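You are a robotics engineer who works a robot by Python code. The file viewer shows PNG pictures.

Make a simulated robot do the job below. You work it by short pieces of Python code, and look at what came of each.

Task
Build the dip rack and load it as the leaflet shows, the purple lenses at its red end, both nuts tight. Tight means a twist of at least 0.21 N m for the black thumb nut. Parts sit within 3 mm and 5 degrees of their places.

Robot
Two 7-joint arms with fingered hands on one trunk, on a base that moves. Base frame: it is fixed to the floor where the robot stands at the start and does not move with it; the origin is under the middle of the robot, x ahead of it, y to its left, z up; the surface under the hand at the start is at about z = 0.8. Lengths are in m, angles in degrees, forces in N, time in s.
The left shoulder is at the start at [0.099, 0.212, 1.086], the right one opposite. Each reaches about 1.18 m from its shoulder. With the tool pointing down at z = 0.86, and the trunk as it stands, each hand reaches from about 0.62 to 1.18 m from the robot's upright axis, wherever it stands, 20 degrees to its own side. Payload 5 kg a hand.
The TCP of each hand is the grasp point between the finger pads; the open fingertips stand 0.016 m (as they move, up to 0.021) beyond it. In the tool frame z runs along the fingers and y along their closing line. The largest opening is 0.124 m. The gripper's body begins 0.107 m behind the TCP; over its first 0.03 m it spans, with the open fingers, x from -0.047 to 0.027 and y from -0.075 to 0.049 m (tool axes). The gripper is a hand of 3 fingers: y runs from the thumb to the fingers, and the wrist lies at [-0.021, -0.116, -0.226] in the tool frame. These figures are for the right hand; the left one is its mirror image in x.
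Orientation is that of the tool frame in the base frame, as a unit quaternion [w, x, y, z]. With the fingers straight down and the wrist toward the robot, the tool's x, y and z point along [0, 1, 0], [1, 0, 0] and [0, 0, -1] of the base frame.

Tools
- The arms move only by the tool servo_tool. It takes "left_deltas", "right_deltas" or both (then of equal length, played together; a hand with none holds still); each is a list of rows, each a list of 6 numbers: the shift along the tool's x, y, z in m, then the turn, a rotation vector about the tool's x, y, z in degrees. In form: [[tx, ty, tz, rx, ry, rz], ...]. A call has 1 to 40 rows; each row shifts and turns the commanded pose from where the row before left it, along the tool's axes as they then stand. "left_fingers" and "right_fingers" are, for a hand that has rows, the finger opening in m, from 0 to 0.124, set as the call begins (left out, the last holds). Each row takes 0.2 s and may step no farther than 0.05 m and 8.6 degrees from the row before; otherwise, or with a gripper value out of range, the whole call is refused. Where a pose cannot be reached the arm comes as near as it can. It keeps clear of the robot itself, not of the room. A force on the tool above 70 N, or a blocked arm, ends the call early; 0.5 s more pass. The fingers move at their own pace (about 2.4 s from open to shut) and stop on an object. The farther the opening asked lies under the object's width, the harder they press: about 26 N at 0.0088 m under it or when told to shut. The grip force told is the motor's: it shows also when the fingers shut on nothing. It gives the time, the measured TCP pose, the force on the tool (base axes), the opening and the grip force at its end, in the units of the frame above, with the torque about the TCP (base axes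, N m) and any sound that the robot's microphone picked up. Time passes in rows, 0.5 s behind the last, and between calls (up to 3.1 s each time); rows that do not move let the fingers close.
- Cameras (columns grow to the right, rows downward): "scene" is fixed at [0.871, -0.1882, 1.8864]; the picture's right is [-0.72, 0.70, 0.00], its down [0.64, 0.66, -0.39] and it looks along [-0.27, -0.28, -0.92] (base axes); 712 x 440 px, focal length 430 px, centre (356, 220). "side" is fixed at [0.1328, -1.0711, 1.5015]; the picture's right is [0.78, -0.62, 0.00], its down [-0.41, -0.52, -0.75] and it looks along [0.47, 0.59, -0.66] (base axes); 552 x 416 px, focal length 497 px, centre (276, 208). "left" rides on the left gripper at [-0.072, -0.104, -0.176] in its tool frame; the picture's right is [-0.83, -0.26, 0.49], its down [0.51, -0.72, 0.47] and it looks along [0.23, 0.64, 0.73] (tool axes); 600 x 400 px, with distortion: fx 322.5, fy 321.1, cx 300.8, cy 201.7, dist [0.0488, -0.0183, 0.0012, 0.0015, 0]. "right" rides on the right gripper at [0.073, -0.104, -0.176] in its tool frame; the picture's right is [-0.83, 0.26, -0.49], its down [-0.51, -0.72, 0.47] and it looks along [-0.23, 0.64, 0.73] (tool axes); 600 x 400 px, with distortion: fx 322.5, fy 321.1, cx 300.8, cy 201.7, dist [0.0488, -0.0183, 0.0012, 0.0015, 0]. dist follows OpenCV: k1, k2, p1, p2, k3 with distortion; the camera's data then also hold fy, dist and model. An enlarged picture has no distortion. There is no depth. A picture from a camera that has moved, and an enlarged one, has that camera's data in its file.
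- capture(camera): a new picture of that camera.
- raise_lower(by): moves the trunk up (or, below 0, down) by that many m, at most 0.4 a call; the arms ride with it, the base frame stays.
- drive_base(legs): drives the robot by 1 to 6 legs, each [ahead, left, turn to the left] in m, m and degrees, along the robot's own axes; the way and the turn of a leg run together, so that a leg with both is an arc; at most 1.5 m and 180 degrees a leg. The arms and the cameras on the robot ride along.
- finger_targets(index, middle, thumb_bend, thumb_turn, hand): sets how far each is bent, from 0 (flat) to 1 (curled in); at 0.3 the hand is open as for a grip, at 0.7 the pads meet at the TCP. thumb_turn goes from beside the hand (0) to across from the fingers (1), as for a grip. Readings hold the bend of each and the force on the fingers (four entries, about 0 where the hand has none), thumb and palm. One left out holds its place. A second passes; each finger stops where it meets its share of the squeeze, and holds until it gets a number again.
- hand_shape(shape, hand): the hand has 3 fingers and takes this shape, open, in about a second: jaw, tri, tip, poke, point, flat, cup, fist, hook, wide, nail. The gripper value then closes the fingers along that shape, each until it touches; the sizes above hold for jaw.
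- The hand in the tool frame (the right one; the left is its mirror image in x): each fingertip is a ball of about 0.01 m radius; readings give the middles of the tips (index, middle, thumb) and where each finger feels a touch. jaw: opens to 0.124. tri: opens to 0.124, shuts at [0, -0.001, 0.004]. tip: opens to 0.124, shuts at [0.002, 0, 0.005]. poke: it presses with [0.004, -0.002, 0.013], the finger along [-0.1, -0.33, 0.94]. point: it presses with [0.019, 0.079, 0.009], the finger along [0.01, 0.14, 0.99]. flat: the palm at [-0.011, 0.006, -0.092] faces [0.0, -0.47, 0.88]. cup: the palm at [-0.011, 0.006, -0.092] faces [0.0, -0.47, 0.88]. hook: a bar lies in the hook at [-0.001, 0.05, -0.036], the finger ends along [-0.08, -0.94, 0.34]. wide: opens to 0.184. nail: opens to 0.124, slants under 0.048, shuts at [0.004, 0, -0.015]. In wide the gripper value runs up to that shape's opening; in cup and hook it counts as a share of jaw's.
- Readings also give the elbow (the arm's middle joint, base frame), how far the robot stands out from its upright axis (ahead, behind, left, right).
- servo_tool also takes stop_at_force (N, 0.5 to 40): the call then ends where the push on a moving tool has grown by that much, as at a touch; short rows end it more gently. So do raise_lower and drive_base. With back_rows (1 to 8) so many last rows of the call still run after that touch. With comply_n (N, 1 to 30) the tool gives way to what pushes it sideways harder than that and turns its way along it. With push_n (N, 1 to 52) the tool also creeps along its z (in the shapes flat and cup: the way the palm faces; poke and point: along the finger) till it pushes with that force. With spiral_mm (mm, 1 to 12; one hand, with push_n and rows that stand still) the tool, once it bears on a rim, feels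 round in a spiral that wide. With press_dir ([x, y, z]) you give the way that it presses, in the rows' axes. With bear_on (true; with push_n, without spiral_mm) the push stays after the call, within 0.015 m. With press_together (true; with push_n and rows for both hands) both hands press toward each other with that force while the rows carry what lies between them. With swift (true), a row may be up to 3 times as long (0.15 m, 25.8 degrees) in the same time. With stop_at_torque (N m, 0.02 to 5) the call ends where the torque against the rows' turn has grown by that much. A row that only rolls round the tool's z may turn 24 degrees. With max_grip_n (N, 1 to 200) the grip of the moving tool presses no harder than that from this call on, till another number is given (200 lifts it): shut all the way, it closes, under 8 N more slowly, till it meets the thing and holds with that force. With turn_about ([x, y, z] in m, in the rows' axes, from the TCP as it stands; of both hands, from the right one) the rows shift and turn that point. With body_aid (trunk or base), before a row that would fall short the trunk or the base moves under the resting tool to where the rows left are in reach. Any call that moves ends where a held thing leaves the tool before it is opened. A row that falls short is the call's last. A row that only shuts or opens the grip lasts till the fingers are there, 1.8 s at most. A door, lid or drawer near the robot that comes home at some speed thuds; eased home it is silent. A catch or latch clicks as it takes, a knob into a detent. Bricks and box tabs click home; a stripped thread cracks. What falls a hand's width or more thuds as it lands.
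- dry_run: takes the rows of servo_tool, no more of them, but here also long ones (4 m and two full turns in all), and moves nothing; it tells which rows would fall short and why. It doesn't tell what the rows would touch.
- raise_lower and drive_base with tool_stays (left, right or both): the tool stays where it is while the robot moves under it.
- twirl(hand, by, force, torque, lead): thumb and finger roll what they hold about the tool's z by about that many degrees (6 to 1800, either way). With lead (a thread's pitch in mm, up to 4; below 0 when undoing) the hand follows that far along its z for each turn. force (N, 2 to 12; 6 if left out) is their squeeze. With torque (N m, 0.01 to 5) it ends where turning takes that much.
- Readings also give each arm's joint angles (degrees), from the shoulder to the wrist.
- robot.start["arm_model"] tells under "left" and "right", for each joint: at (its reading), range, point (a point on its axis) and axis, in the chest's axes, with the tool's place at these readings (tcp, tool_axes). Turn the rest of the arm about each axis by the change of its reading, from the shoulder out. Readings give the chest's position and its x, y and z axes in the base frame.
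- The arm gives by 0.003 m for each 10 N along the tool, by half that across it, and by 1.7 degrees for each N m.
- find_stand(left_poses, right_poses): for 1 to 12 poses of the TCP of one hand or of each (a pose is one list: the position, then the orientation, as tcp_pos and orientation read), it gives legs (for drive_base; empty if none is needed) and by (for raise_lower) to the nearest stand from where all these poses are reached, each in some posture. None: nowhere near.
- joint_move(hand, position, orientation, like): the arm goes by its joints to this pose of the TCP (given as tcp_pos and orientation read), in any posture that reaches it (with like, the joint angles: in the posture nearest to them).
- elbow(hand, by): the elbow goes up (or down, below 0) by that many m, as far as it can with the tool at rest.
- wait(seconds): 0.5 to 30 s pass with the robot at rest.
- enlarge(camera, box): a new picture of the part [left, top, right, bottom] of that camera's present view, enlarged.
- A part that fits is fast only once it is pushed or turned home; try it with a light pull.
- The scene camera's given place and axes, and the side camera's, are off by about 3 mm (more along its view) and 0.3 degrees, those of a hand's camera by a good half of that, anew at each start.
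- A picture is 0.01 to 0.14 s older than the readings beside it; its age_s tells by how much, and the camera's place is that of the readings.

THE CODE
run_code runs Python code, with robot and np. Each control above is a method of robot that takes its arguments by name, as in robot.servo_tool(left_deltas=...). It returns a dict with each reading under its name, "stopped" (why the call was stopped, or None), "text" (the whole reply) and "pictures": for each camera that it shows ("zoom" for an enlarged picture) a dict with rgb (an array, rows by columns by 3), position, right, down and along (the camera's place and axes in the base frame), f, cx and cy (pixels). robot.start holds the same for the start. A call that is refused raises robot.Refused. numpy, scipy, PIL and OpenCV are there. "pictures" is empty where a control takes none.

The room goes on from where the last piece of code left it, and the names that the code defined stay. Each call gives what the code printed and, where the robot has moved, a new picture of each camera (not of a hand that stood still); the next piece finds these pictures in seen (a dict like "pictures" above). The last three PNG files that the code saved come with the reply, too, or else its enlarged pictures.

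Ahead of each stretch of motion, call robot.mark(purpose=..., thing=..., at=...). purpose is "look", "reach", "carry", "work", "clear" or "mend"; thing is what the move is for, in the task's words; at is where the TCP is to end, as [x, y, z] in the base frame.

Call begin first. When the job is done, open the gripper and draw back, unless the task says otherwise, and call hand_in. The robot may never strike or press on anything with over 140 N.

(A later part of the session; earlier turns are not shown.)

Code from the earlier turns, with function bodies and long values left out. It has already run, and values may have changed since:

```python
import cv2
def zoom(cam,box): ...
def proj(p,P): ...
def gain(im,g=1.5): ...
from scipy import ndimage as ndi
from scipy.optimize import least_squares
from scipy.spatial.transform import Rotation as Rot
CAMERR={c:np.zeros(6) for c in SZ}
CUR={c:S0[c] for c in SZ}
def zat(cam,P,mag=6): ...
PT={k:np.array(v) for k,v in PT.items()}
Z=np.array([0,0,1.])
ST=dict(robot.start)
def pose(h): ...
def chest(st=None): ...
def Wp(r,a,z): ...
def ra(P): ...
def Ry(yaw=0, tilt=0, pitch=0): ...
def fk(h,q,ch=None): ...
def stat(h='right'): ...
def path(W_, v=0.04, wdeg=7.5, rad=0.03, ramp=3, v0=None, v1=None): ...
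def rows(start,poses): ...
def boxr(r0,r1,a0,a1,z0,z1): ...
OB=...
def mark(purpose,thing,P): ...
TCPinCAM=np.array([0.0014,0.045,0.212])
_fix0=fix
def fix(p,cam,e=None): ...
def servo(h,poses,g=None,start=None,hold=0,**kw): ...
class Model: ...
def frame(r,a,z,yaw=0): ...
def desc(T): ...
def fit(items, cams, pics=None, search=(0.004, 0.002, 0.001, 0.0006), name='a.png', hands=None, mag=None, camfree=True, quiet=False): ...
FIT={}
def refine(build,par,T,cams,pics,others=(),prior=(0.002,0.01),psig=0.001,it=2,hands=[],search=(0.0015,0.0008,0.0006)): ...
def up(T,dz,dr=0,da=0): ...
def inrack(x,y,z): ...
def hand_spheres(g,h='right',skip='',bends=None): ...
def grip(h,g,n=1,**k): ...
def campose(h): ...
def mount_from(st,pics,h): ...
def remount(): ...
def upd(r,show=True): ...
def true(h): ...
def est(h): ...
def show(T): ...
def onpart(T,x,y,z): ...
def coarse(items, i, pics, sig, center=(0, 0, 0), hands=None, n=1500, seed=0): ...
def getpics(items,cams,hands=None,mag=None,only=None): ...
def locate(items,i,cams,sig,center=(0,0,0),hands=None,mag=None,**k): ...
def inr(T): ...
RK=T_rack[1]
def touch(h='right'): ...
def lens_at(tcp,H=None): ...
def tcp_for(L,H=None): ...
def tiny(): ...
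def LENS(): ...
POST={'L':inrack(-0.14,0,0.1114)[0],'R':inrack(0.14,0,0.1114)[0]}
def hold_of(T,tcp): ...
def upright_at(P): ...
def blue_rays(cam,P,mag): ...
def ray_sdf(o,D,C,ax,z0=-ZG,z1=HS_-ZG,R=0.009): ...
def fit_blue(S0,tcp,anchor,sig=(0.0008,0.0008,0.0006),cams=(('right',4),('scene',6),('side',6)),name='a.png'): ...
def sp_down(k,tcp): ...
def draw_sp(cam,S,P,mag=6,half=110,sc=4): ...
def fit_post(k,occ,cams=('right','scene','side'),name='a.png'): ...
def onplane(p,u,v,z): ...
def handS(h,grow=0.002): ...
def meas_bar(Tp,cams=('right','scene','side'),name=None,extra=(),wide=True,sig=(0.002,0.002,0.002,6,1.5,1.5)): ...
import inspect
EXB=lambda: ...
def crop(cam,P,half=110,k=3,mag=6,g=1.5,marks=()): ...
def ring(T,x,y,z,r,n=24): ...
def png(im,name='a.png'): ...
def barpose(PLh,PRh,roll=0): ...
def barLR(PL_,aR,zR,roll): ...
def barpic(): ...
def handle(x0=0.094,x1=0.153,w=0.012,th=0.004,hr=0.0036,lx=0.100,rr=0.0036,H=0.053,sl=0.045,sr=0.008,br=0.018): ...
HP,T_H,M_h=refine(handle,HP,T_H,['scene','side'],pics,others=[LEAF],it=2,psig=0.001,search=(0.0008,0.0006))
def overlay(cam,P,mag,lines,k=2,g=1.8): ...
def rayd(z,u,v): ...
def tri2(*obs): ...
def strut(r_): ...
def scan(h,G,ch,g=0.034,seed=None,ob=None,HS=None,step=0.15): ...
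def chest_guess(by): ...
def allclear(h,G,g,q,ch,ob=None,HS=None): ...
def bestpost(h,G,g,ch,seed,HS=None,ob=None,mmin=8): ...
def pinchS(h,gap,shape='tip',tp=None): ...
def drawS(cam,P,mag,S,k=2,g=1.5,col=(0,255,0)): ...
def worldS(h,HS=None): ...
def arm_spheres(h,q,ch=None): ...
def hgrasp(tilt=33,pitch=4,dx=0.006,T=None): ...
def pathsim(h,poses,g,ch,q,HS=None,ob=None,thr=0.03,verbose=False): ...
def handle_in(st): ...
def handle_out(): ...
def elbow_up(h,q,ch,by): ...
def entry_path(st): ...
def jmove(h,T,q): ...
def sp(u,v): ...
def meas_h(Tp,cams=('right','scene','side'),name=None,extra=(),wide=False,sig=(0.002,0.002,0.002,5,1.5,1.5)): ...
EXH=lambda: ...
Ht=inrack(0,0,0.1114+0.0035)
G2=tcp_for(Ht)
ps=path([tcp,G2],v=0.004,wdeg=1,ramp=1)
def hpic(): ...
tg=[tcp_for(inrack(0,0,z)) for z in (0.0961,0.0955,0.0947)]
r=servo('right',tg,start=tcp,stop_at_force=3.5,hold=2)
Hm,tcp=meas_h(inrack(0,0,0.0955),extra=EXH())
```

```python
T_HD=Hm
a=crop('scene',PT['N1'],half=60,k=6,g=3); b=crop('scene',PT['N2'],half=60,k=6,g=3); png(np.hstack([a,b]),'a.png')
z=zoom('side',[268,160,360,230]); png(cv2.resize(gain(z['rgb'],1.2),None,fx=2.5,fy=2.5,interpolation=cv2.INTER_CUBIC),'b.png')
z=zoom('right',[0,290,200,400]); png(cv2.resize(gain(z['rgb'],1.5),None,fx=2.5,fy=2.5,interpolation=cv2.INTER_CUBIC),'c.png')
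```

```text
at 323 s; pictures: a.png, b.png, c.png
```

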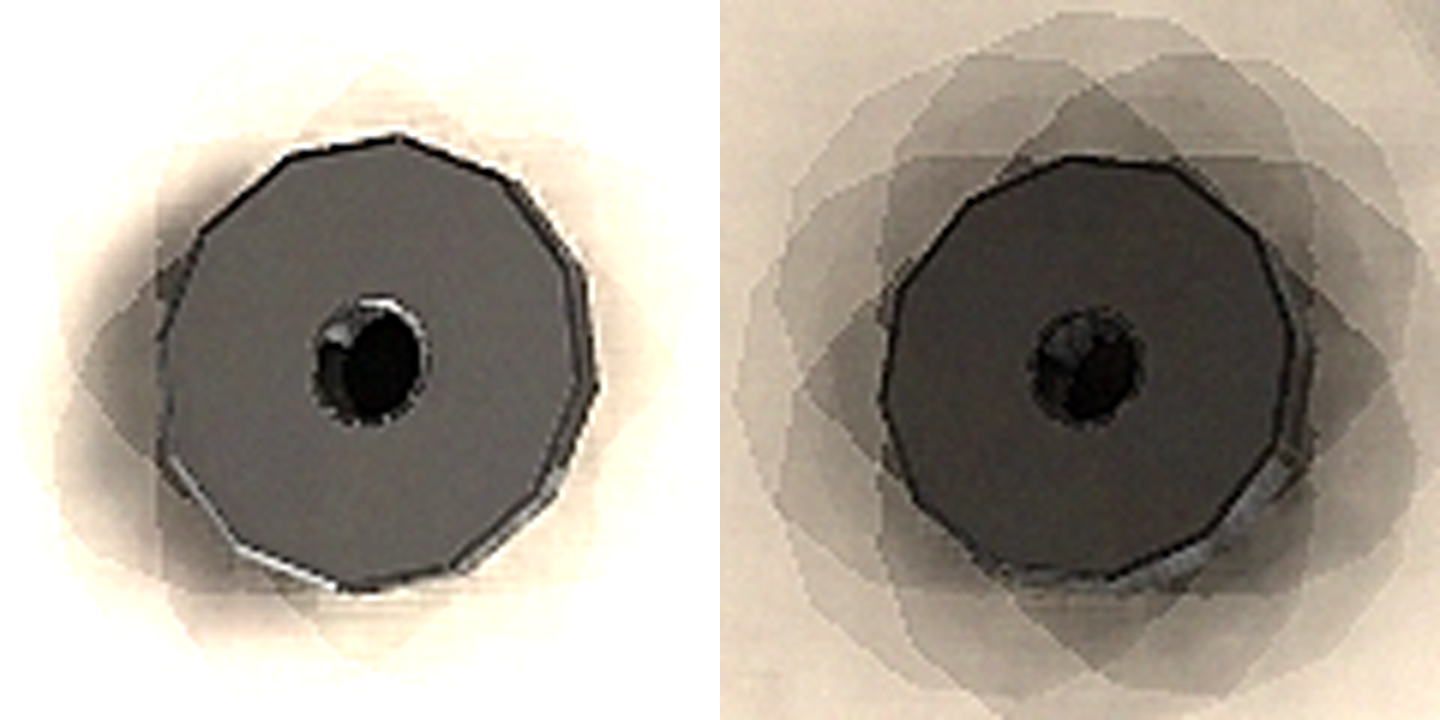

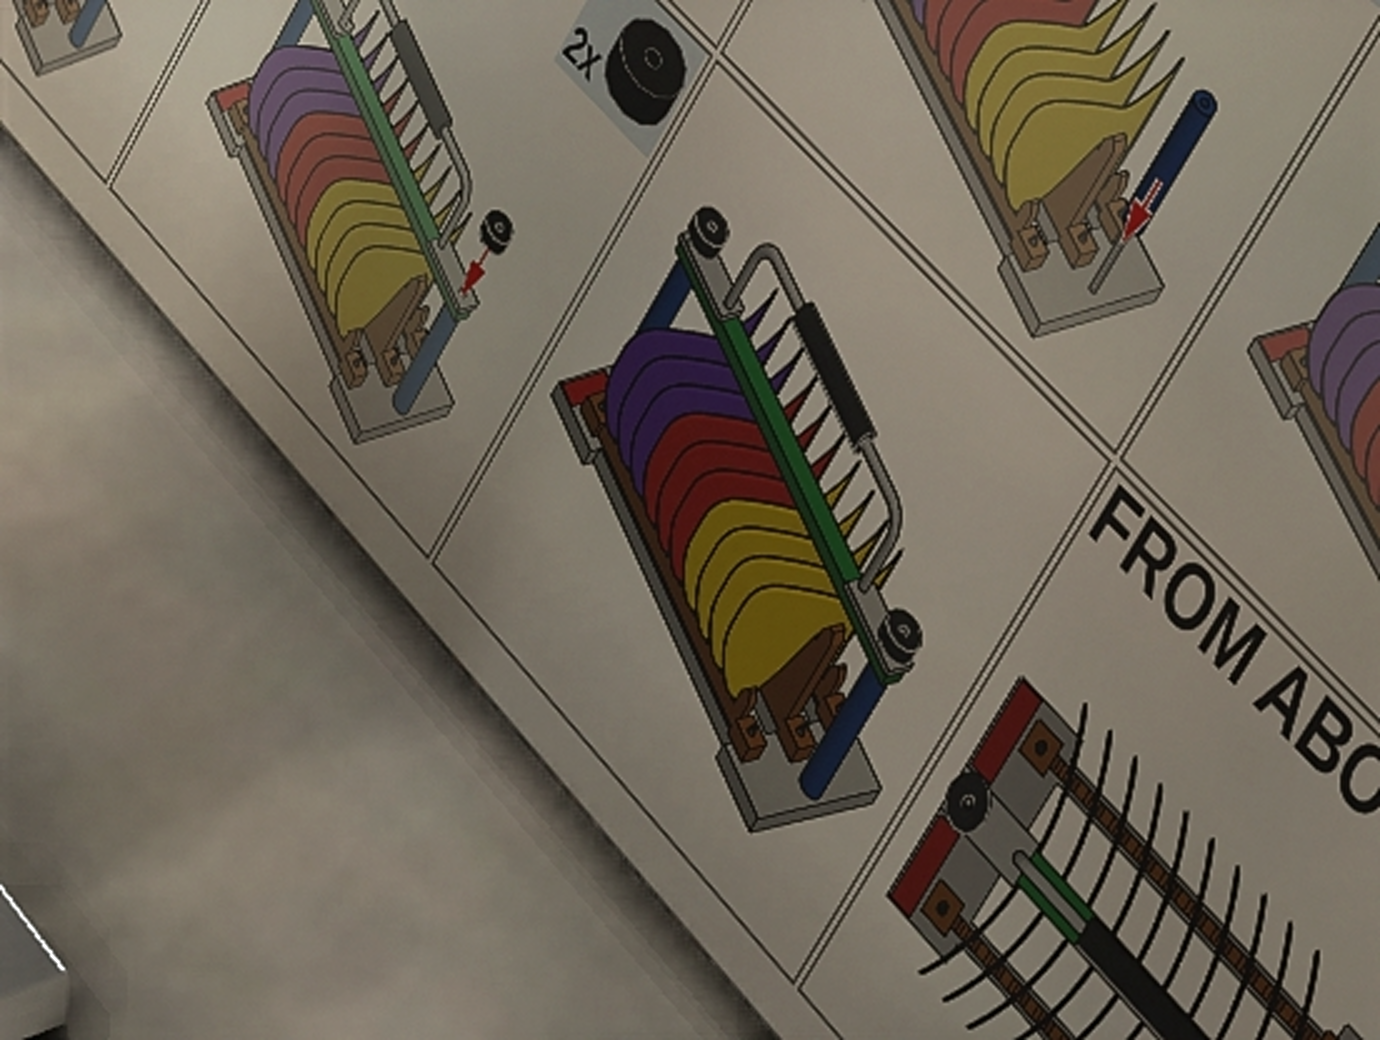

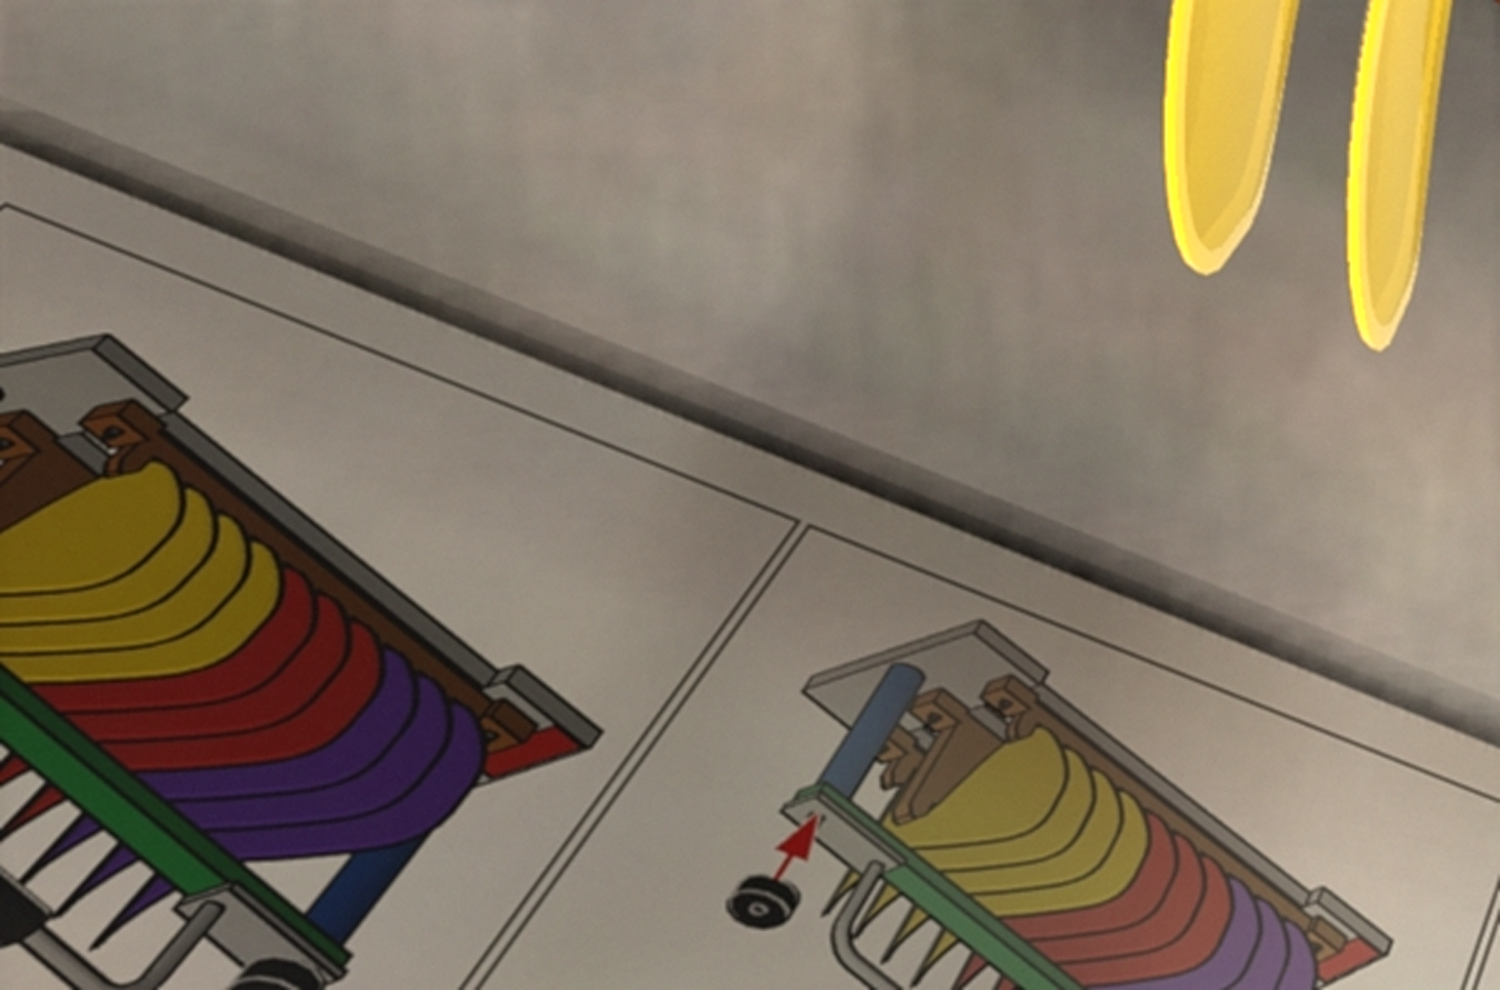

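```python
def nut(R=0.014,h=0.012,hr=0.0033):
    m=Model(); V=[np.array([R*np.cos(t),R*np.sin(t),0]) for t in np.arange(12)*np.pi/6]
    m.solid([v+Z*z for v in V for z in(0,h)])
    for i in range(12):
        for z in(0,h): m.edge(V[i]+Z*z,V[(i+1)%12]+Z*z,0.002)
        m.edge(V[i],V[i]+Z*h,0.004)
    m.circle((0,0,h),hr); return m
NP=dict(R=0.0142,h=0.0125,hr=0.0033); M_n=nut(**NP); TN={}
for k in('N1','N2'):
    best_=None; l=ra(PT[k]); pics=getpics([(M_n,frame(l[0],l[1],0.8005,0),None)],['scene'])
    for y0 in(0,10,20):
        T=fit([(M_n,frame(l[0],l[1],0.8005,y0),((0.002,0.002,0.0001),(0.0005,0.0005,0.3)))],['scene'],pics=pics,search=(0.0015,0.001,0.0006),name=None,quiet=True)[0]
        s=np.mean(np.minimum(np.abs(np.concatenate(FIT['rs'])),1.5))
        if best_ is None or s<best_[0]: best_=(s,T)
    TN[k]=best_[1]; print(k,round(best_[0],2),desc(TN[k]))
fit([(M_n,TN['N1'],None),(M_n,TN['N2'],None)],['scene'],search=(0.0006,),name='a.png')
print(CAMERR['left'],CAMERR['right']); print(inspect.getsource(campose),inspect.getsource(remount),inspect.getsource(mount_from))
```

```text
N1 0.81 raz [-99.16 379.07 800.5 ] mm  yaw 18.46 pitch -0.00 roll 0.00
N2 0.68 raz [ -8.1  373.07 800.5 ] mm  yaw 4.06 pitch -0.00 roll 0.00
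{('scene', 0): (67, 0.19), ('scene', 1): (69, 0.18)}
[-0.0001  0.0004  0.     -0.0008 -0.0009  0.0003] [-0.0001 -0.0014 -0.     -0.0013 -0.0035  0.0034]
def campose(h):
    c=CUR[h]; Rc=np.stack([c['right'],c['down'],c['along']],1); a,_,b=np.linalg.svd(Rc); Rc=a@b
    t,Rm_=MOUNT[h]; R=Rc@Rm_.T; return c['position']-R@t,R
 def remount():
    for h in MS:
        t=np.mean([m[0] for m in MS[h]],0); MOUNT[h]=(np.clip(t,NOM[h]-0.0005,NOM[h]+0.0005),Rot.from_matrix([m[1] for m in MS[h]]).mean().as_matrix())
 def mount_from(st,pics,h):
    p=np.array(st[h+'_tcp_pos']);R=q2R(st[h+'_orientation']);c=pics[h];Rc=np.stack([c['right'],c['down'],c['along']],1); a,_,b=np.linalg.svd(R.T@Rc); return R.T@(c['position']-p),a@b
at 323 s; pictures: a.png
```

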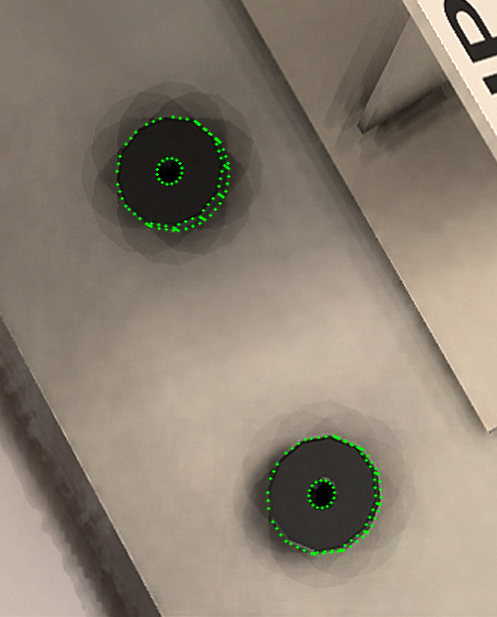

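```python
OB['handle']=boxr(-0.087,0.087,-0.009,0.008,0.949,0.966)
OB['legL']=boxr(-0.102,-0.084,-0.005,0.003,0.909,0.960); OB['legR']=boxr(0.084,0.102,-0.004,0.0035,0.909,0.960)
OB['plL']=boxr(-0.152,-0.092,-0.0135,0.011,0.905,0.909); OB['plR']=boxr(0.092,0.1525,-0.0125,0.0115,0.905,0.909)
def occl(h,q,pts,cams=('side','scene')):
    p,R=fk(h,q)[:2]; S,N=hand_spheres(0.045,h); S=np.vstack([np.hstack([p+S[:,:3]@R.T,S[:,3:]]),arm_spheres(h,q)[0]]); out=[]
    for c in cams:
        e=CUR[c]['position']
        for P in pts:
            d=P-e; t=np.clip((S[:,:3]-e)@d/(d@d),0,1); out.append(round(float((np.linalg.norm(e+t[:,None]*d-S[:,:3],axis=1)-S[:,3]).min())*1000))
    return out
qR=np.array(ST['right_joint angles']); qL=np.array(ST['left_joint angles']); ch=chest(); p0=pose('right')
for Pk in((Wp(0.42,0.25,1.12),Ry(160,30,4)),(Wp(0.45,0.18,1.08),Ry(150,25,0)),(Wp(0.5,0.1,1.05),Ry(130,20,0)),(Wp(0.45,0.2,1.15),Ry(150,25,0))):
    pr=path([p0,up(p0,0.09,0.01,-0.01),Pk],v=0.04,rad=0.05); q=pathsim('right',pr,0.045,ch,qR,ob=OB,thr=0.03); print(occl('right',q,[POST['L'],POST['R']]))
HSn=pinchS('left',0.04,'nail'); l0=pose('left')
def nutpose(T,yaw,dz=0.0,mid=(-0.003,-0.0006,-0.015),hc=0.0105):
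    R=Ry(yaw); return T[0]*[1,1,0]+Z*(0.8005+hc+dz)-R@np.array(mid),R
G1=nutpose(TN['N1'],-62); print(show(G1))
pl=path([l0,(Wp(-0.22,0.33,1.06),Ry(-45)),up(G1,0.1,-0.02,-0.005),up(G1,0.03)],v=0.04,rad=[0.1,0.04])
q=pathsim('left',pl+[G1],0.04,ch,qL,HS=HSn,ob=OB,thr=0.04,verbose=True)
```

```text
18 rows err 0.0000 margin (16, 2, array([ 139.,   28., -116.,  128.,  104.,  -70.,  -86.])) end [ 143.   52. -121.   82.  111.  -92. -134.] elbow [ 0.53 -0.16  1.4 ] {'handle': (11, 'm', 0)}
[-11, 28, 512, 311]
   18 rows err 0.0000 margin (16, 3, array([ 141.,   32., -115.,  128.,  107.,  -73.,  -88.])) end [ 143.   61. -123.   89.  113.  -91. -127.] elbow [ 0.58 -0.22  1.38] {'handle': (11, 'm', 0)}
[-65, -21, 535, 304]
   18 rows err 0.0000 margin (15, 3, array([ 142.,   32., -115.,  129.,  108.,  -72.,  -88.])) end [ 146.   72. -125.   94.  115.  -90. -112.] elbow [ 0.62 -0.29  1.34] {'handle': (11, 'm', 0)}
[-29, -55, 549, 317]
   18 rows err 0.0000 margin (16, 3, array([ 142.,   32., -115.,  128.,  108.,  -73.,  -89.])) end [ 146.   58. -120.   83.  116.  -97. -129.] elbow [ 0.56 -0.21  1.4 ] {'handle': (11, 'm', 0)}
[-40, 3, 539, 327]
raz [-100.  382.  796.] ang [-62.   0.   0.]
0 raz [-442.1  257.2 1252.4] ang [ 9.02 -0.   -0.16] [  92.   49.  -28.   98.   51. -105.   31.] {}
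1 raz [-427.9  261.8 1240.1] ang [ 5.57 -0.01 -0.15] [  91.   48.  -28.   98.   52. -103.   29.] {}
2 raz [-406.6  268.8 1221.7] ang [ 0.38 -0.01 -0.13] [  89.   47.  -28.   98.   54. -101.   26.] {}
3 raz [-378.2  278.1 1197. ] ang [-6.53 -0.02 -0.11] [ 87.  46. -29.  98.  55. -97.  22.] {}
4 raz [-349.8  287.5 1172.4] ang [-13.44  -0.02  -0.09] [ 86.  44. -30.  97.  57. -94.  17.] {}
5 raz [-321.3  296.8 1147.8] ang [-20.35  -0.02  -0.07] [ 85.  42. -31.  96.  59. -92.  11.] {}
6 raz [-292.9  306.1 1123.2] ang [-27.26  -0.02  -0.05] [ 84.  40. -32.  94.  60. -89.   5.] {}
7 raz [-265.4  315.4 1097.6] ang [-33.81  -0.01  -0.03] [ 83.  37. -33.  91.  62. -87.  -1.] {}
8 raz [-239.3  324.8 1070.6] ang [-39.74  -0.01  -0.02] [ 83.  35. -35.  89.  64. -85.  -7.] {}
9 raz [-214.9  334.2 1042. ] ang [-44.95  -0.    -0.01] [ 82.  33. -36.  86.  65. -83. -12.] {}
10 raz [-192.4  343.5 1011.9] ang [-49.44  -0.    -0.  ] [ 82.  30. -37.  82.  65. -81. -18.] {}
11 raz [-171.6  352.8  980.5] ang [-53.21  -0.    -0.  ] [ 81.  28. -39.  79.  66. -79. -23.] {'wall': (34, 'palm')}
12 raz [-152.   362.   948.4] ang [-56.56   0.     0.  ] [ 81.  25. -40.  74.  67. -77. -28.] {'wall': (26, 'palm')}
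13 raz [-132.8  370.9  916.1] ang [-59.77   0.     0.  ] [ 81.  23. -41.  70.  67. -75. -33.] {'wall': (18, 'palm')}
14 raz [-116.8  377.4  881.4] ang [-61.69   0.     0.  ] [ 80.  20. -42.  66.  67. -73. -37.] {'wall': (12, 'palm')}
15 raz [-108.   380.   853.9] ang [-62.   0.   0.] [ 79.  19. -42.  63.  67. -71. -39.] {'wall': (9, 'palm')}
16 raz [-102.7  381.3  835.3] ang [-62.   0.   0.] [ 79.  18. -43.  61.  67. -69. -40.] {'leaflet': (39, 'cam'), 'wall': (8, 'palm'), 'table': (40, 't')}
17 raz [-100.  382.  826.] ang [-62.   0.   0.] [ 78.  18. -43.  61.  66. -69. -40.] {'leaflet': (36, 'cam'), 'leafbase': (39, 't'), 'wall': (7, 'palm'), 'table': (30, 't')}
18 raz [-100.  382.  796.] ang [-62.   0.   0.] [ 77.  17. -43.  58.  66. -66. -42.] {'leaflet': (37, 'cam'), 'leafbase': (24, 't'), 'wall': (7, 'palm'), 'table': (0, 't')}
   19 rows err 0.0001 margin (10, 0, array([  92.,   49.,  -28.,   98.,   51., -105.,   31.])) end [ 77.  17. -43.  58.  66. -66. -42.] elbow [-0.37 -0.07  1.01] {'leaflet': (36, 'cam', 17), 'leafbase': (24, 't', 18), 'wall': (7, 'palm', 17), 'table': (0, 't', 18)}
at 323 s; pictures: none, as the robot has not moved
```

```python
def servo2(pl,pr,sl=None,sr=None,gl=None,gr=None,**kw):
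    a=rows(sl or pose('left'),pl); b=rows(sr or pose('right'),pr); n=max(len(a),len(b))
    a+=[[0.]*6]*(n-len(a)); b+=[[0.]*6]*(n-len(b)); k=dict(left_deltas=a,right_deltas=b)
    if gl is not None: k['left_fingers']=float(gl)
    if gr is not None: k['right_fingers']=float(gr)
    return upd(robot.servo_tool(**k,**kw))
Pk=(Wp(0.41,0.26,1.135),Ry(165,30,4))
pr=path([p0,up(p0,0.10,0.01,-0.01),Pk],v=0.042,rad=0.06); q=pathsim('right',pr,0.04,ch,qR,ob=OB,thr=0.04); print(occl('right',q,[POST['L'],POST['R']]))
G1=nutpose(TN['N1'],-67)
pl=path([l0,(Wp(-0.22,0.32,1.06),Ry(-50)),up(G1,0.11,-0.02,-0.01),up(G1,0.032,0,-0.002)],v=0.04,rad=[0.1,0.04])
q=pathsim('left',pl+[G1],0.04,ch,qL,HS=HSn,ob=OB,thr=0.03)
mark('clear','handle',Pk[0])
r=grip('right',0.04,1); stat()
r=upd(robot.hand_shape(shape='nail',hand='left'))
mark('reach','black thumb nut',G1[0])
r=servo2(pl,pr,gl=0.04); print(r['stopped']); stat(); stat('left')
```

```text
17 rows err 0.0000 margin (16, 2, array([ 139.,   28., -116.,  128.,  105.,  -71.,  -86.])) end [ 143.   51. -120.   80.  110.  -93. -138.] elbow [ 0.52 -0.16  1.41] {'handle': (9, 'm', 0), 'lenses': (36, 'm', 0), 'bar': (36, 'm', 0)}
[0, 38, 503, 313]
   19 rows err 0.0001 margin (10, 0, array([  92.,   49.,  -28.,   98.,   51., -105.,   31.])) end [ 78.  16. -43.  55.  69. -68. -49.] elbow [-0.36 -0.06  1.02] {'leafbase': (26, 't', 18), 'wall': (9, 'palm', 18), 'table': (0, 't', 18)}
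t 324.0 stopped: None | right joints allow a turn about the tool's z of: [90.0, -160.0]
right raz [-0.0049 -0.0044  0.959 ] ang [179.85  32.72   5.28] F [ 0.2 -0.5 -0.1] M [-0.02, 0.03, 0.01] gap 0.0398 grip 0.0 
   q [134.3, 25.6, -119.3, 125.9, 98.6, -67.3, -84.1] bend [0.57, 0.57, 0.57, 1.0] ff [0.0, 0.0, 0.1, 0.0, 0.1, 0.0] 
   tips [[0.0094, 0.03, 0.0045], [-0.0155, 0.0288, 0.005], [0.0, -0.0314, 0.0032]] jaw
t 324.9 stopped: None | 
t 329.2 stopped: None | left joints allow a turn about the tool's z of: [40.0, -170.0] ; right joints allow a turn about the tool's z of: [290.0, -50.0]
None
right raz [0.4101 0.2589 1.132 ] ang [165.28  30.04   4.24] F [ 0.1  0.8 -0.4] M [-0.01, -0.02, 0.01] gap 0.0399 grip 0.0 
   q [141.5, 51.0, -119.3, 80.6, 109.6, -93.2, -138.2] bend [0.57, 0.57, 0.57, 1.0] ff [0.0, 0.1, 0.1, 0.0, 0.0, 0.0] 
   tips [[0.0094, 0.03, 0.0045], [-0.0157, 0.0304, 0.005], [0.0, -0.0314, 0.0032]] jaw
left raz [-0.1007  0.3804  0.8277] ang [-66.96   0.23   0.02] F [-0.5 -0.1 -0.3] M [-0.02, -0.03, 0.01] gap 0.0401 grip 0.1 
   q [78.6, 16.4, -41.3, 57.8, 67.9, -70.9, -46.9] bend [0.67, 0.93, 0.5, 1.0] ff [0.0, 0.0, 0.0, 0.0, 0.1, 0.0] 
   tips [[-0.0034, 0.0301, -0.0148], [0.0128, -0.0038, -0.0561], [-0.0025, -0.0303, -0.0161]] nail
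at 329 s; pictures: scene, right, left, side
```

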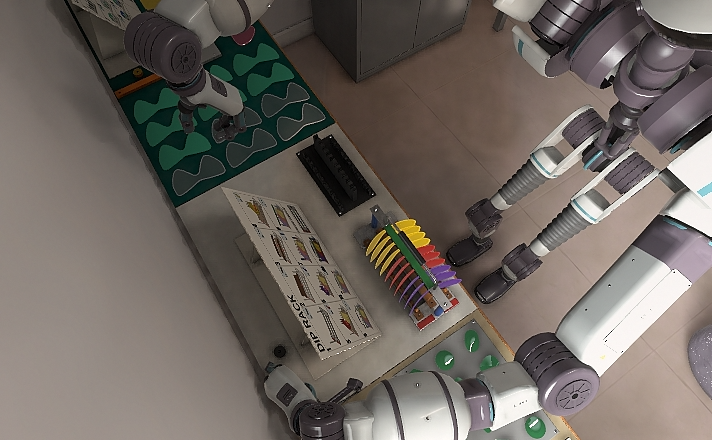

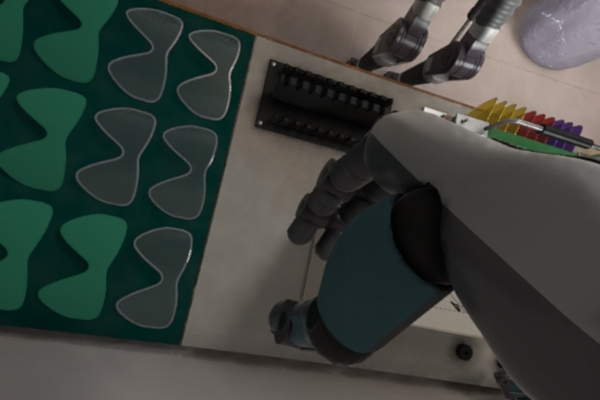

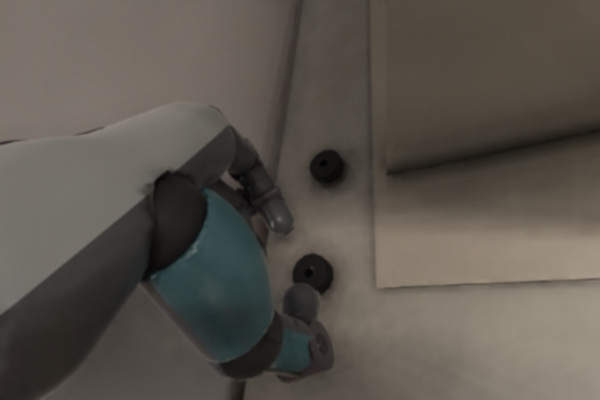

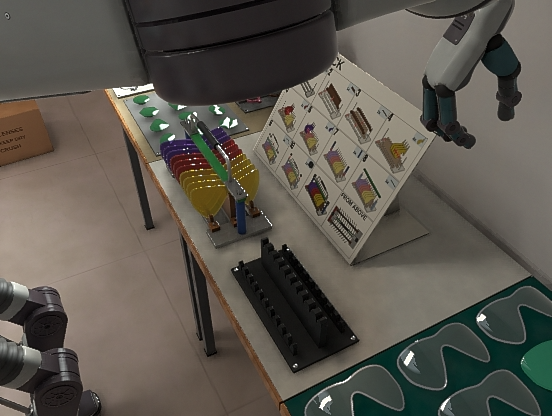

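```python
items=[(M_n,TN['N2'],((0.001,0.001,0.0002),(0.001,0.001,0.1))),(M_n,TN['N1'],((0.0002,0.0002,0.0002),(0.001,0.001,0.1)))]
pics=getpics(items,['left','scene'],mag={'left':6})
Ts=fit(items,['left','scene'],pics=pics,search=(0.003,0.0015,0.0008),name=None)
NP,T2,M_n=refine(nut,NP,Ts[0],['left','scene'],pics,others=[(M_n,Ts[1],'occ')],prior=(0.0005,0.01),it=2,psig=0.001,hands=[handS('left')])
Ts=fit([(M_n,T2,((0.001,0.001,0.0005),(0.001,0.001,0.1))),(M_n,Ts[1],((0.0002,0.0002,0.0005),(0.001,0.001,0.1)))],['left','scene'],pics=pics,search=(0.001,0.0006),name='a.png')
tl=true('left'); print(show(tl),show(est('left')))
p,R=campose('left'); tp=np.array(ST['left_fingertips']); S=np.array([[*(p+R@t),0.0102] for t in tp[[0,2]]])
png(drawS('left',p+R@[0,0,-0.01],3,S,g=2.2),'b.png')
```

```text
{('left', 0): (84, 0.13), ('left', 1): (61, 0.15), ('scene', 0): (68, 0.16)}
item 0 raz [ -8.11 372.99 800.58] mm  yaw 6.50 pitch -0.00 roll 0.00 sd [0.12 0.13 0.19] [0.06 0.06 1.08]
item 1 raz [-99.41 379.33 800.56] mm  yaw 21.47 pitch -0.00 roll -0.00 sd [0.17 0.17 0.19] [0.06 0.06 1.05]
left true - read: raz [ 0.87 -1.59 -1.42] rot [-0.04  0.08  0.05]
{'R': np.float64(14.23), 'h': np.float64(12.88), 'hr': np.float64(3.48)} raz [ -8.31 373.04 801.11] mm  yaw 6.51 pitch -0.28 roll 0.07
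{('left', 0): (65, 0.19), ('left', 1): (44, 0.15), ('scene', 0): (69, 0.13)}
item 0 raz [ -8.3  372.99 801.21] mm  yaw 8.24 pitch -0.28 roll 0.07 sd [0.12 0.15 0.4 ] [0.06 0.06 1.47]
item 1 raz [-99.45 379.43 800.82] mm  yaw 22.94 pitch -0.00 roll -0.01 sd [0.17 0.18 0.39] [0.06 0.06 1.61]
left true - read: raz [ 0.19 -0.73 -0.53] rot [-0.    0.02  0.01]
raz [-102.2  379.9  826.5] ang [-66.75   0.29   0.18] raz [-101.4  380.5  827.4] ang [-66.88   0.25   0.08]
at 329 s; pictures: a.png, b.png
```

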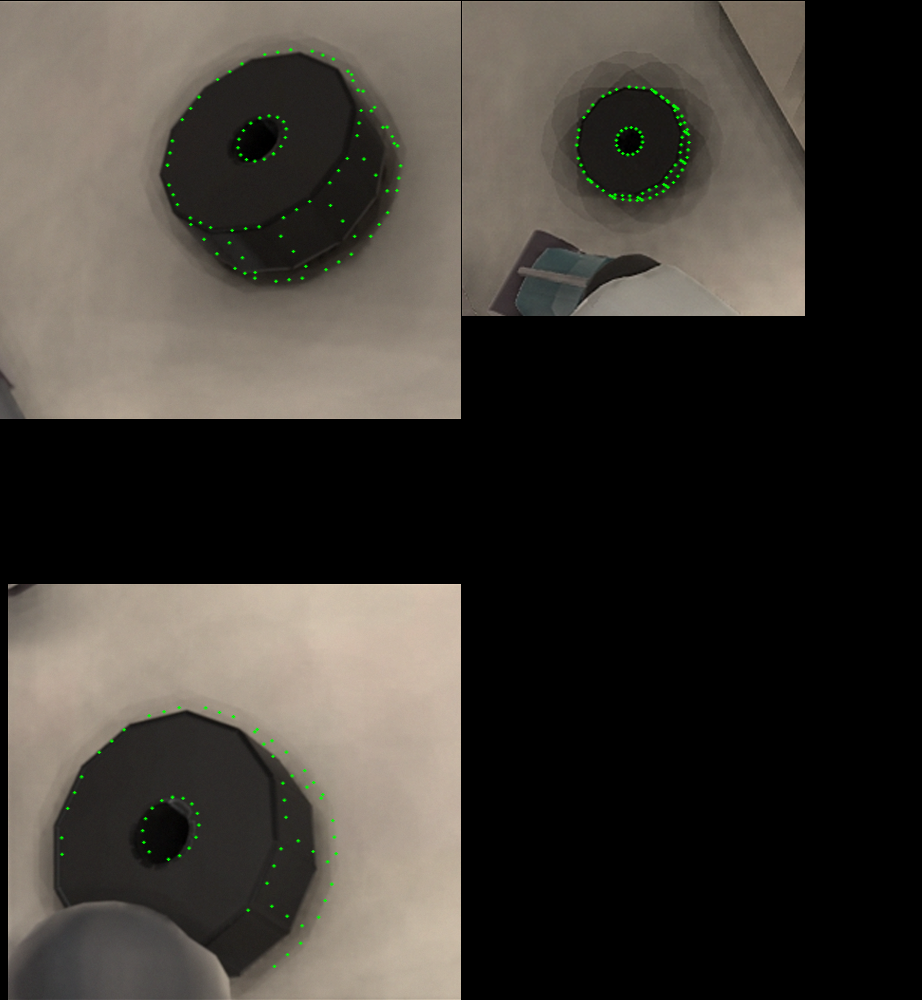

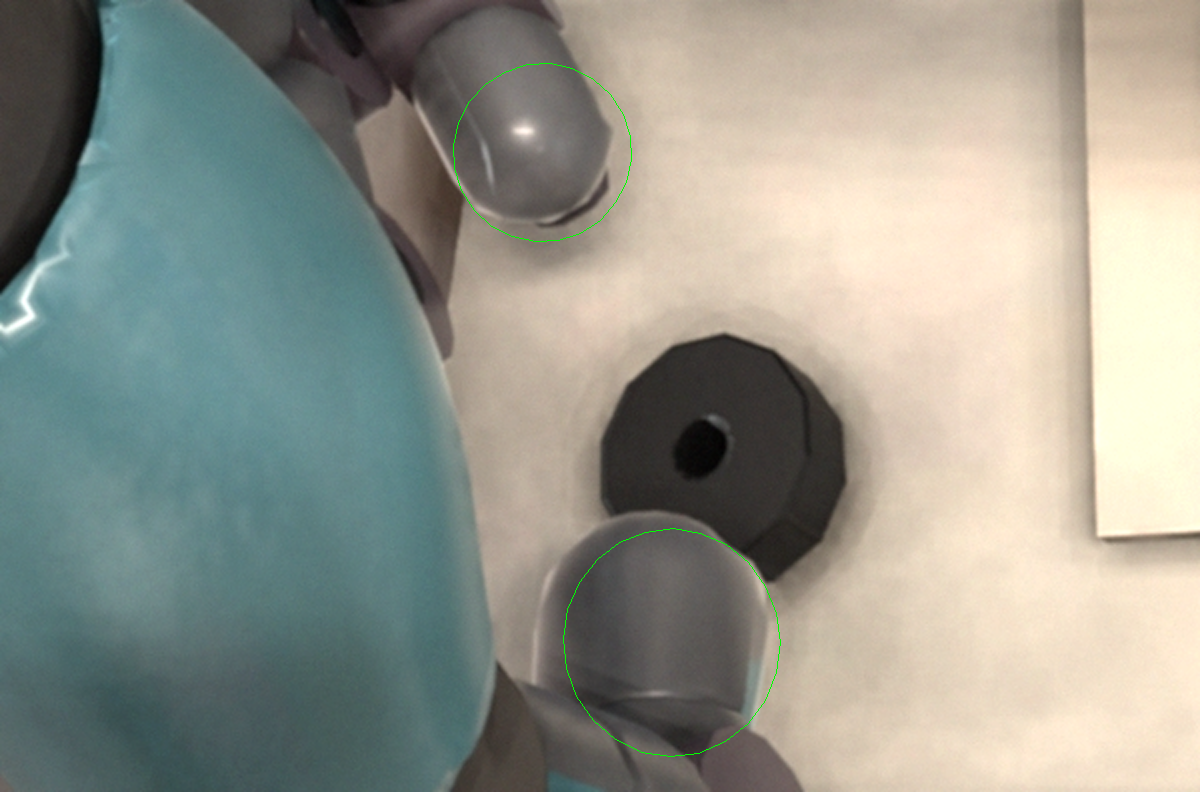

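```python
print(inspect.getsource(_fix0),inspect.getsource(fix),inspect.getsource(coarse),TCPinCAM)
NP=dict(R=0.0142,h=0.012,hr=0.0033); M_n=nut(**NP)
out={}
for k in('N1','N2'):
    items=[(M_n,TN[k],((0.004,0.004,0.0001),(0.001,0.001,0.1)))]
    T=locate(items,0,['left'],[0.002,0.002,0.00005,0.01,0.01,3],camfree=False,mag={'left':6},name=None,quiet=True)[0]
    pics=FIT['pics']
    par,T,m=refine(nut,NP,T,['left'],pics,prior=(0.0003,0.003),it=2,psig=0.001,hands=[handS('left')],search=(0.0008,0.0005))
    out[k]=(T,par); print(k,desc(T),'d',(ra(T[0])-ra(TN[k][0]))*1000)
    fit([(m,T,None)],['left'],pics=pics,search=(0.0005,),name='a.png' if k=='N1' else 'b.png',camfree=False)
```

```text
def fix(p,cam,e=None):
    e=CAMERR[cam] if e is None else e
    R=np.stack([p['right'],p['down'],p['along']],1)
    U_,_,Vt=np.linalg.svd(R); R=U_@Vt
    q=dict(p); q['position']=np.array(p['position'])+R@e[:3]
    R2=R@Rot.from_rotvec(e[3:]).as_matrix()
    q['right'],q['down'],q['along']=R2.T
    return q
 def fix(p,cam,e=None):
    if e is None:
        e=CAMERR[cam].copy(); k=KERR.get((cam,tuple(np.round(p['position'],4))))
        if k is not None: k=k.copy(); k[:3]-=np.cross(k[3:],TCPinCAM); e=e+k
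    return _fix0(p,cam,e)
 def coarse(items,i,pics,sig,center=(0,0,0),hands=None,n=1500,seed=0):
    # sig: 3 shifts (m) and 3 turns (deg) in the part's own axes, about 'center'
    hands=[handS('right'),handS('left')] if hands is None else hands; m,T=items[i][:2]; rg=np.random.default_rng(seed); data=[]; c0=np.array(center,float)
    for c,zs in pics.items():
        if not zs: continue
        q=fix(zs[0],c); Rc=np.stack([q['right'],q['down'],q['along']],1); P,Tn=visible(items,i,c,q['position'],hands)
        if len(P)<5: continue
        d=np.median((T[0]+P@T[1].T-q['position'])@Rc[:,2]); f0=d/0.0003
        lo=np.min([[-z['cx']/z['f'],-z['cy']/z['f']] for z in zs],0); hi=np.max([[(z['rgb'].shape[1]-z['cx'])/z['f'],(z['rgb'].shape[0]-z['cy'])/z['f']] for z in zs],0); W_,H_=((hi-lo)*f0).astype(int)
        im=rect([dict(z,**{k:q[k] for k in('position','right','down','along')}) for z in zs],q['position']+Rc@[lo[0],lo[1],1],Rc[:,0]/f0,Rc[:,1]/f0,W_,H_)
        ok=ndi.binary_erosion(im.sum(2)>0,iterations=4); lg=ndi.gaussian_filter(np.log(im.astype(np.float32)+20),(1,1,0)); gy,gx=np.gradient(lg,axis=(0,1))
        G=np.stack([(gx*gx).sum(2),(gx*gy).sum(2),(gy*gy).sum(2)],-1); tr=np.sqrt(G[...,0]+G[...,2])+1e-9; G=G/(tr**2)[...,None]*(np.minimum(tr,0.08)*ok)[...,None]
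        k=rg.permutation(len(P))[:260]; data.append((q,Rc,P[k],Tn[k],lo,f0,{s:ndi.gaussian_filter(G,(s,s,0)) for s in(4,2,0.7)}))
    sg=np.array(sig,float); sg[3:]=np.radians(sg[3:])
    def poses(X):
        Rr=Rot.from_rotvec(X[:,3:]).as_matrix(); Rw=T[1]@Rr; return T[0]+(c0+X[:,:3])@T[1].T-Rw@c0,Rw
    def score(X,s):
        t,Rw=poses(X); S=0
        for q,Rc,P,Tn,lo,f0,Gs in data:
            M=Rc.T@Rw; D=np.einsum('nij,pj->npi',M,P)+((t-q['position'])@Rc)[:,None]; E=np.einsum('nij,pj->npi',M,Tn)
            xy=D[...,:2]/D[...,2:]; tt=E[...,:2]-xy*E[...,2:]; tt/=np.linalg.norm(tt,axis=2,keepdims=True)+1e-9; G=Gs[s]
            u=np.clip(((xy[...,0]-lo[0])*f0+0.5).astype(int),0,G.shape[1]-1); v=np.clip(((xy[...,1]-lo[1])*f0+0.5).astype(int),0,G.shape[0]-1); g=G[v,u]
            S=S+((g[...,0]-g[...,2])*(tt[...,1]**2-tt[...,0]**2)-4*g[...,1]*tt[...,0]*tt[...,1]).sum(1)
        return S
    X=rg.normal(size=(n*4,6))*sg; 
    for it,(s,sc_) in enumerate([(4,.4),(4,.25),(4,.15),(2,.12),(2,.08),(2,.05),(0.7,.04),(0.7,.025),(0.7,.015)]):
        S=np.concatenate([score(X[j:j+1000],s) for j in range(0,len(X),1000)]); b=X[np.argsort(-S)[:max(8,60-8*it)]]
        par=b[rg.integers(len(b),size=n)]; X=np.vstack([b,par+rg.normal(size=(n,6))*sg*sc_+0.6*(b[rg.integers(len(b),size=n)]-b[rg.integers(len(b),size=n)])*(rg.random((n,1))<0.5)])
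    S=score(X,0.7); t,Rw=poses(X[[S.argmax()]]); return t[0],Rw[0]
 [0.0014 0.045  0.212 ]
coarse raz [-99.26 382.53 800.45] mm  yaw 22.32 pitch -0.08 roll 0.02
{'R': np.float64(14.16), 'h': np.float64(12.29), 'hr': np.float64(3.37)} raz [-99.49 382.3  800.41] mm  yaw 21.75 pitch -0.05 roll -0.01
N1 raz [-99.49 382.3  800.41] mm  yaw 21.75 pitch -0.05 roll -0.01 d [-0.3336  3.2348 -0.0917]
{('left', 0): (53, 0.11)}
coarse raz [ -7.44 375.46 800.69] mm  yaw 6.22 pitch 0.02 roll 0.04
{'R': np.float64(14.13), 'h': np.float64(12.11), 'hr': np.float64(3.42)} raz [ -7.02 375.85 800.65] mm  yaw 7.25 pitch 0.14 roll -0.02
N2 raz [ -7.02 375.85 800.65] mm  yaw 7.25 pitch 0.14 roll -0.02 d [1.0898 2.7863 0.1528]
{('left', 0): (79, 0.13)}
at 329 s; pictures: a.png, b.png
```

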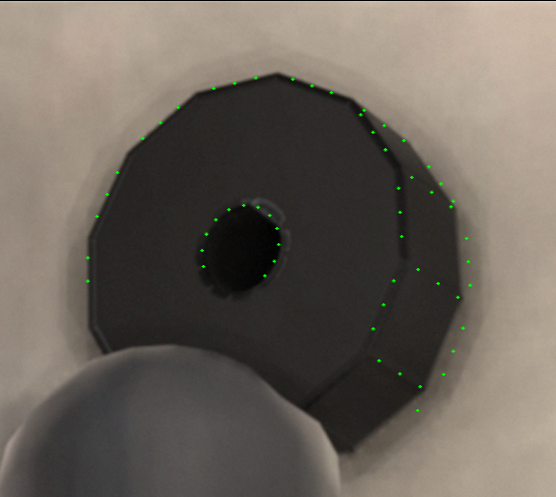

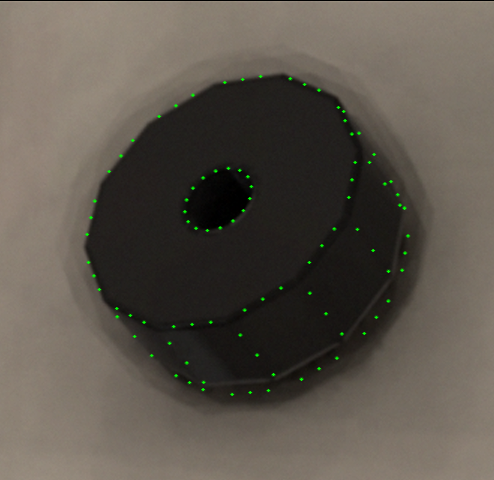

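```python
def darkcen(cam,P,rad=0.0045,mag=6):
    z=zat(cam,P,mag); zf=fix(z,cam); u,v=proj(zf,P); d=(P-zf['position'])@zf['along']; rp=rad/d*zf['f']
    g=ndi.gaussian_filter(z['rgb'].astype(float).sum(2),0.7); yy,xx=np.mgrid[:g.shape[0],:g.shape[1]]
    return z,zf,(u,v)
a=crop('right',TN['N2'][0]+Z*0.01,half=60,k=7,g=4,marks=[(ring(TN['N2'],0,0,0.012,0.0142,12),(255,0,0)),(ring(TN['N2'],0,0,0.0,0.0142,12),(0,255,0)),(onpart(TN['N2'],0,0,0.012),(255,0,0)),(onpart(TN['N2'],0,0,0.010),(255,255,0))])
b=crop('left',out['N2'][0][0]+Z*0.006,half=140,k=3,g=5)
png(np.hstack([a,b]))
```

```text
at 329 s; pictures: a.png
```

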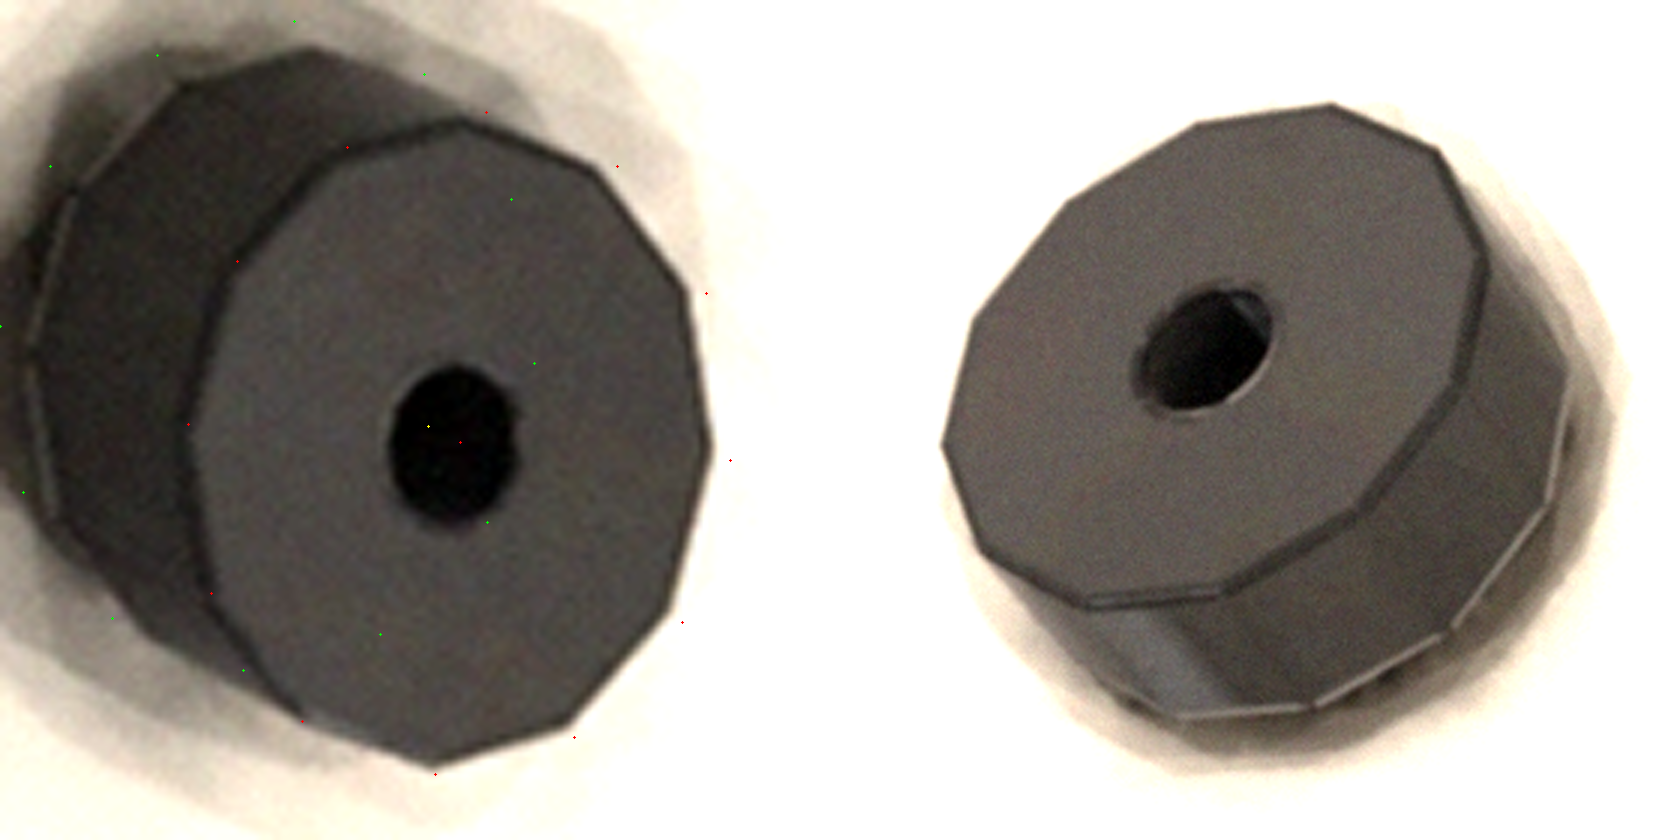

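```python
def nut(R=0.0141,h=0.012,hr=0.0033,c=0.0007):
    m=Model(); V=[np.array([R*np.cos(t),R*np.sin(t),0]) for t in np.arange(12)*np.pi/6]
    m.solid([v+Z*z for v in V for z in(c,h-c)])
    for i in range(12):
        for z in(c,h-c): m.edge(V[i]+Z*z,V[(i+1)%12]+Z*z,0.002)
        m.edge(V[i]+Z*c,V[i]+Z*(h-c),0.004)
    m.circle((0,0,h),hr); return m
M_n=nut()
for k in('N1','N2'):
    out[k]=fit([(M_n,out[k][0],((0.004,0.004,0.0001),(0.001,0.001,0.1)))],['left'],search=(0.001,0.0006),camfree=False,mag={'left':6},name=None)[0],
p,R=campose('left'); z=zat('left',p+R@[0,0,-0.01],3); zf=fix(z,'left'); tp=np.array(ST['left_fingertips'])
TN['N1']=frame(-0.0992,0.3792,0.8003,21.8); TN['N2']=frame(-0.0081,0.3732,0.8003,6.8)
obs=[(np.array(proj(zf,onpart(out[k][0],0,0,0.012))),onpart(TN[k],0,0,0.012),0.0005,1) for k in('N1','N2')]+[(np.array([521,137])/2,p+R@tp[0],0.0008,0),(np.array([651,626])/2,p+R@tp[2],0.0008,0)]
def res(x):
    q=_fix0(z,'left',x[:6]); o=[]
    for uv,P,s,w in obs: P=P+w*x[6:9]; o+=list((np.array(proj(q,P))-uv)/q['f']*((P-q['position'])@q['along'])/s)
    return np.concatenate([o,x[:3]/0.0012,x[3:6]/0.004,x[6:]/0.0007])
print(res(np.concatenate([CAMERR['left'],np.zeros(3)]))[:8].round(1)); s=least_squares(res,np.zeros(9),x_scale=0.001); print(s.x,res(s.x).round(1))
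CAMERR['left']=s.x[:6].copy()
Ts=fit([(M_n,TN['N1'],None),(M_n,TN['N2'],None)],['left'],search=(0.0015,0.001,0.0006),mag={'left':6},name='a.png'); tl=true('left'); print(show(tl))
```

```text
{('left', 0): (50, 0.1)}
item 0 raz [-99.02 382.77 800.41] mm  yaw 21.10 pitch -0.05 roll -0.01 sd [0.12 0.14 0.1 ] [0.06 0.06 1.17]
{('left', 0): (76, 0.2)}
item 0 raz [ -6.6  376.17 800.66] mm  yaw 7.68 pitch 0.13 roll -0.03 sd [0.11 0.15 0.1 ] [0.06 0.06 2.37]
[ 6.3 -0.2  5.5  1.4  3.   2.1  2.4  1.7]
[ 0.0013  0.0011  0.0003 -0.0025  0.0031 -0.0012  0.0005  0.0005  0.0002] [ 0.7 -0.9 -0.2  0.3  0.2  0.9 -0.3  0.6  1.1  0.9  0.2 -0.6  0.8 -0.3  0.8  0.8  0.2]
{('left', 0): (55, 0.34), ('left', 1): (77, 0.18)}
left true - read: raz [ 0.88 -0.37 -0.42] rot [-0.01  0.04  0.15]
raz [-101.5  380.3  826.6] ang [-66.62   0.32   0.18]
at 329 s; pictures: a.png
```

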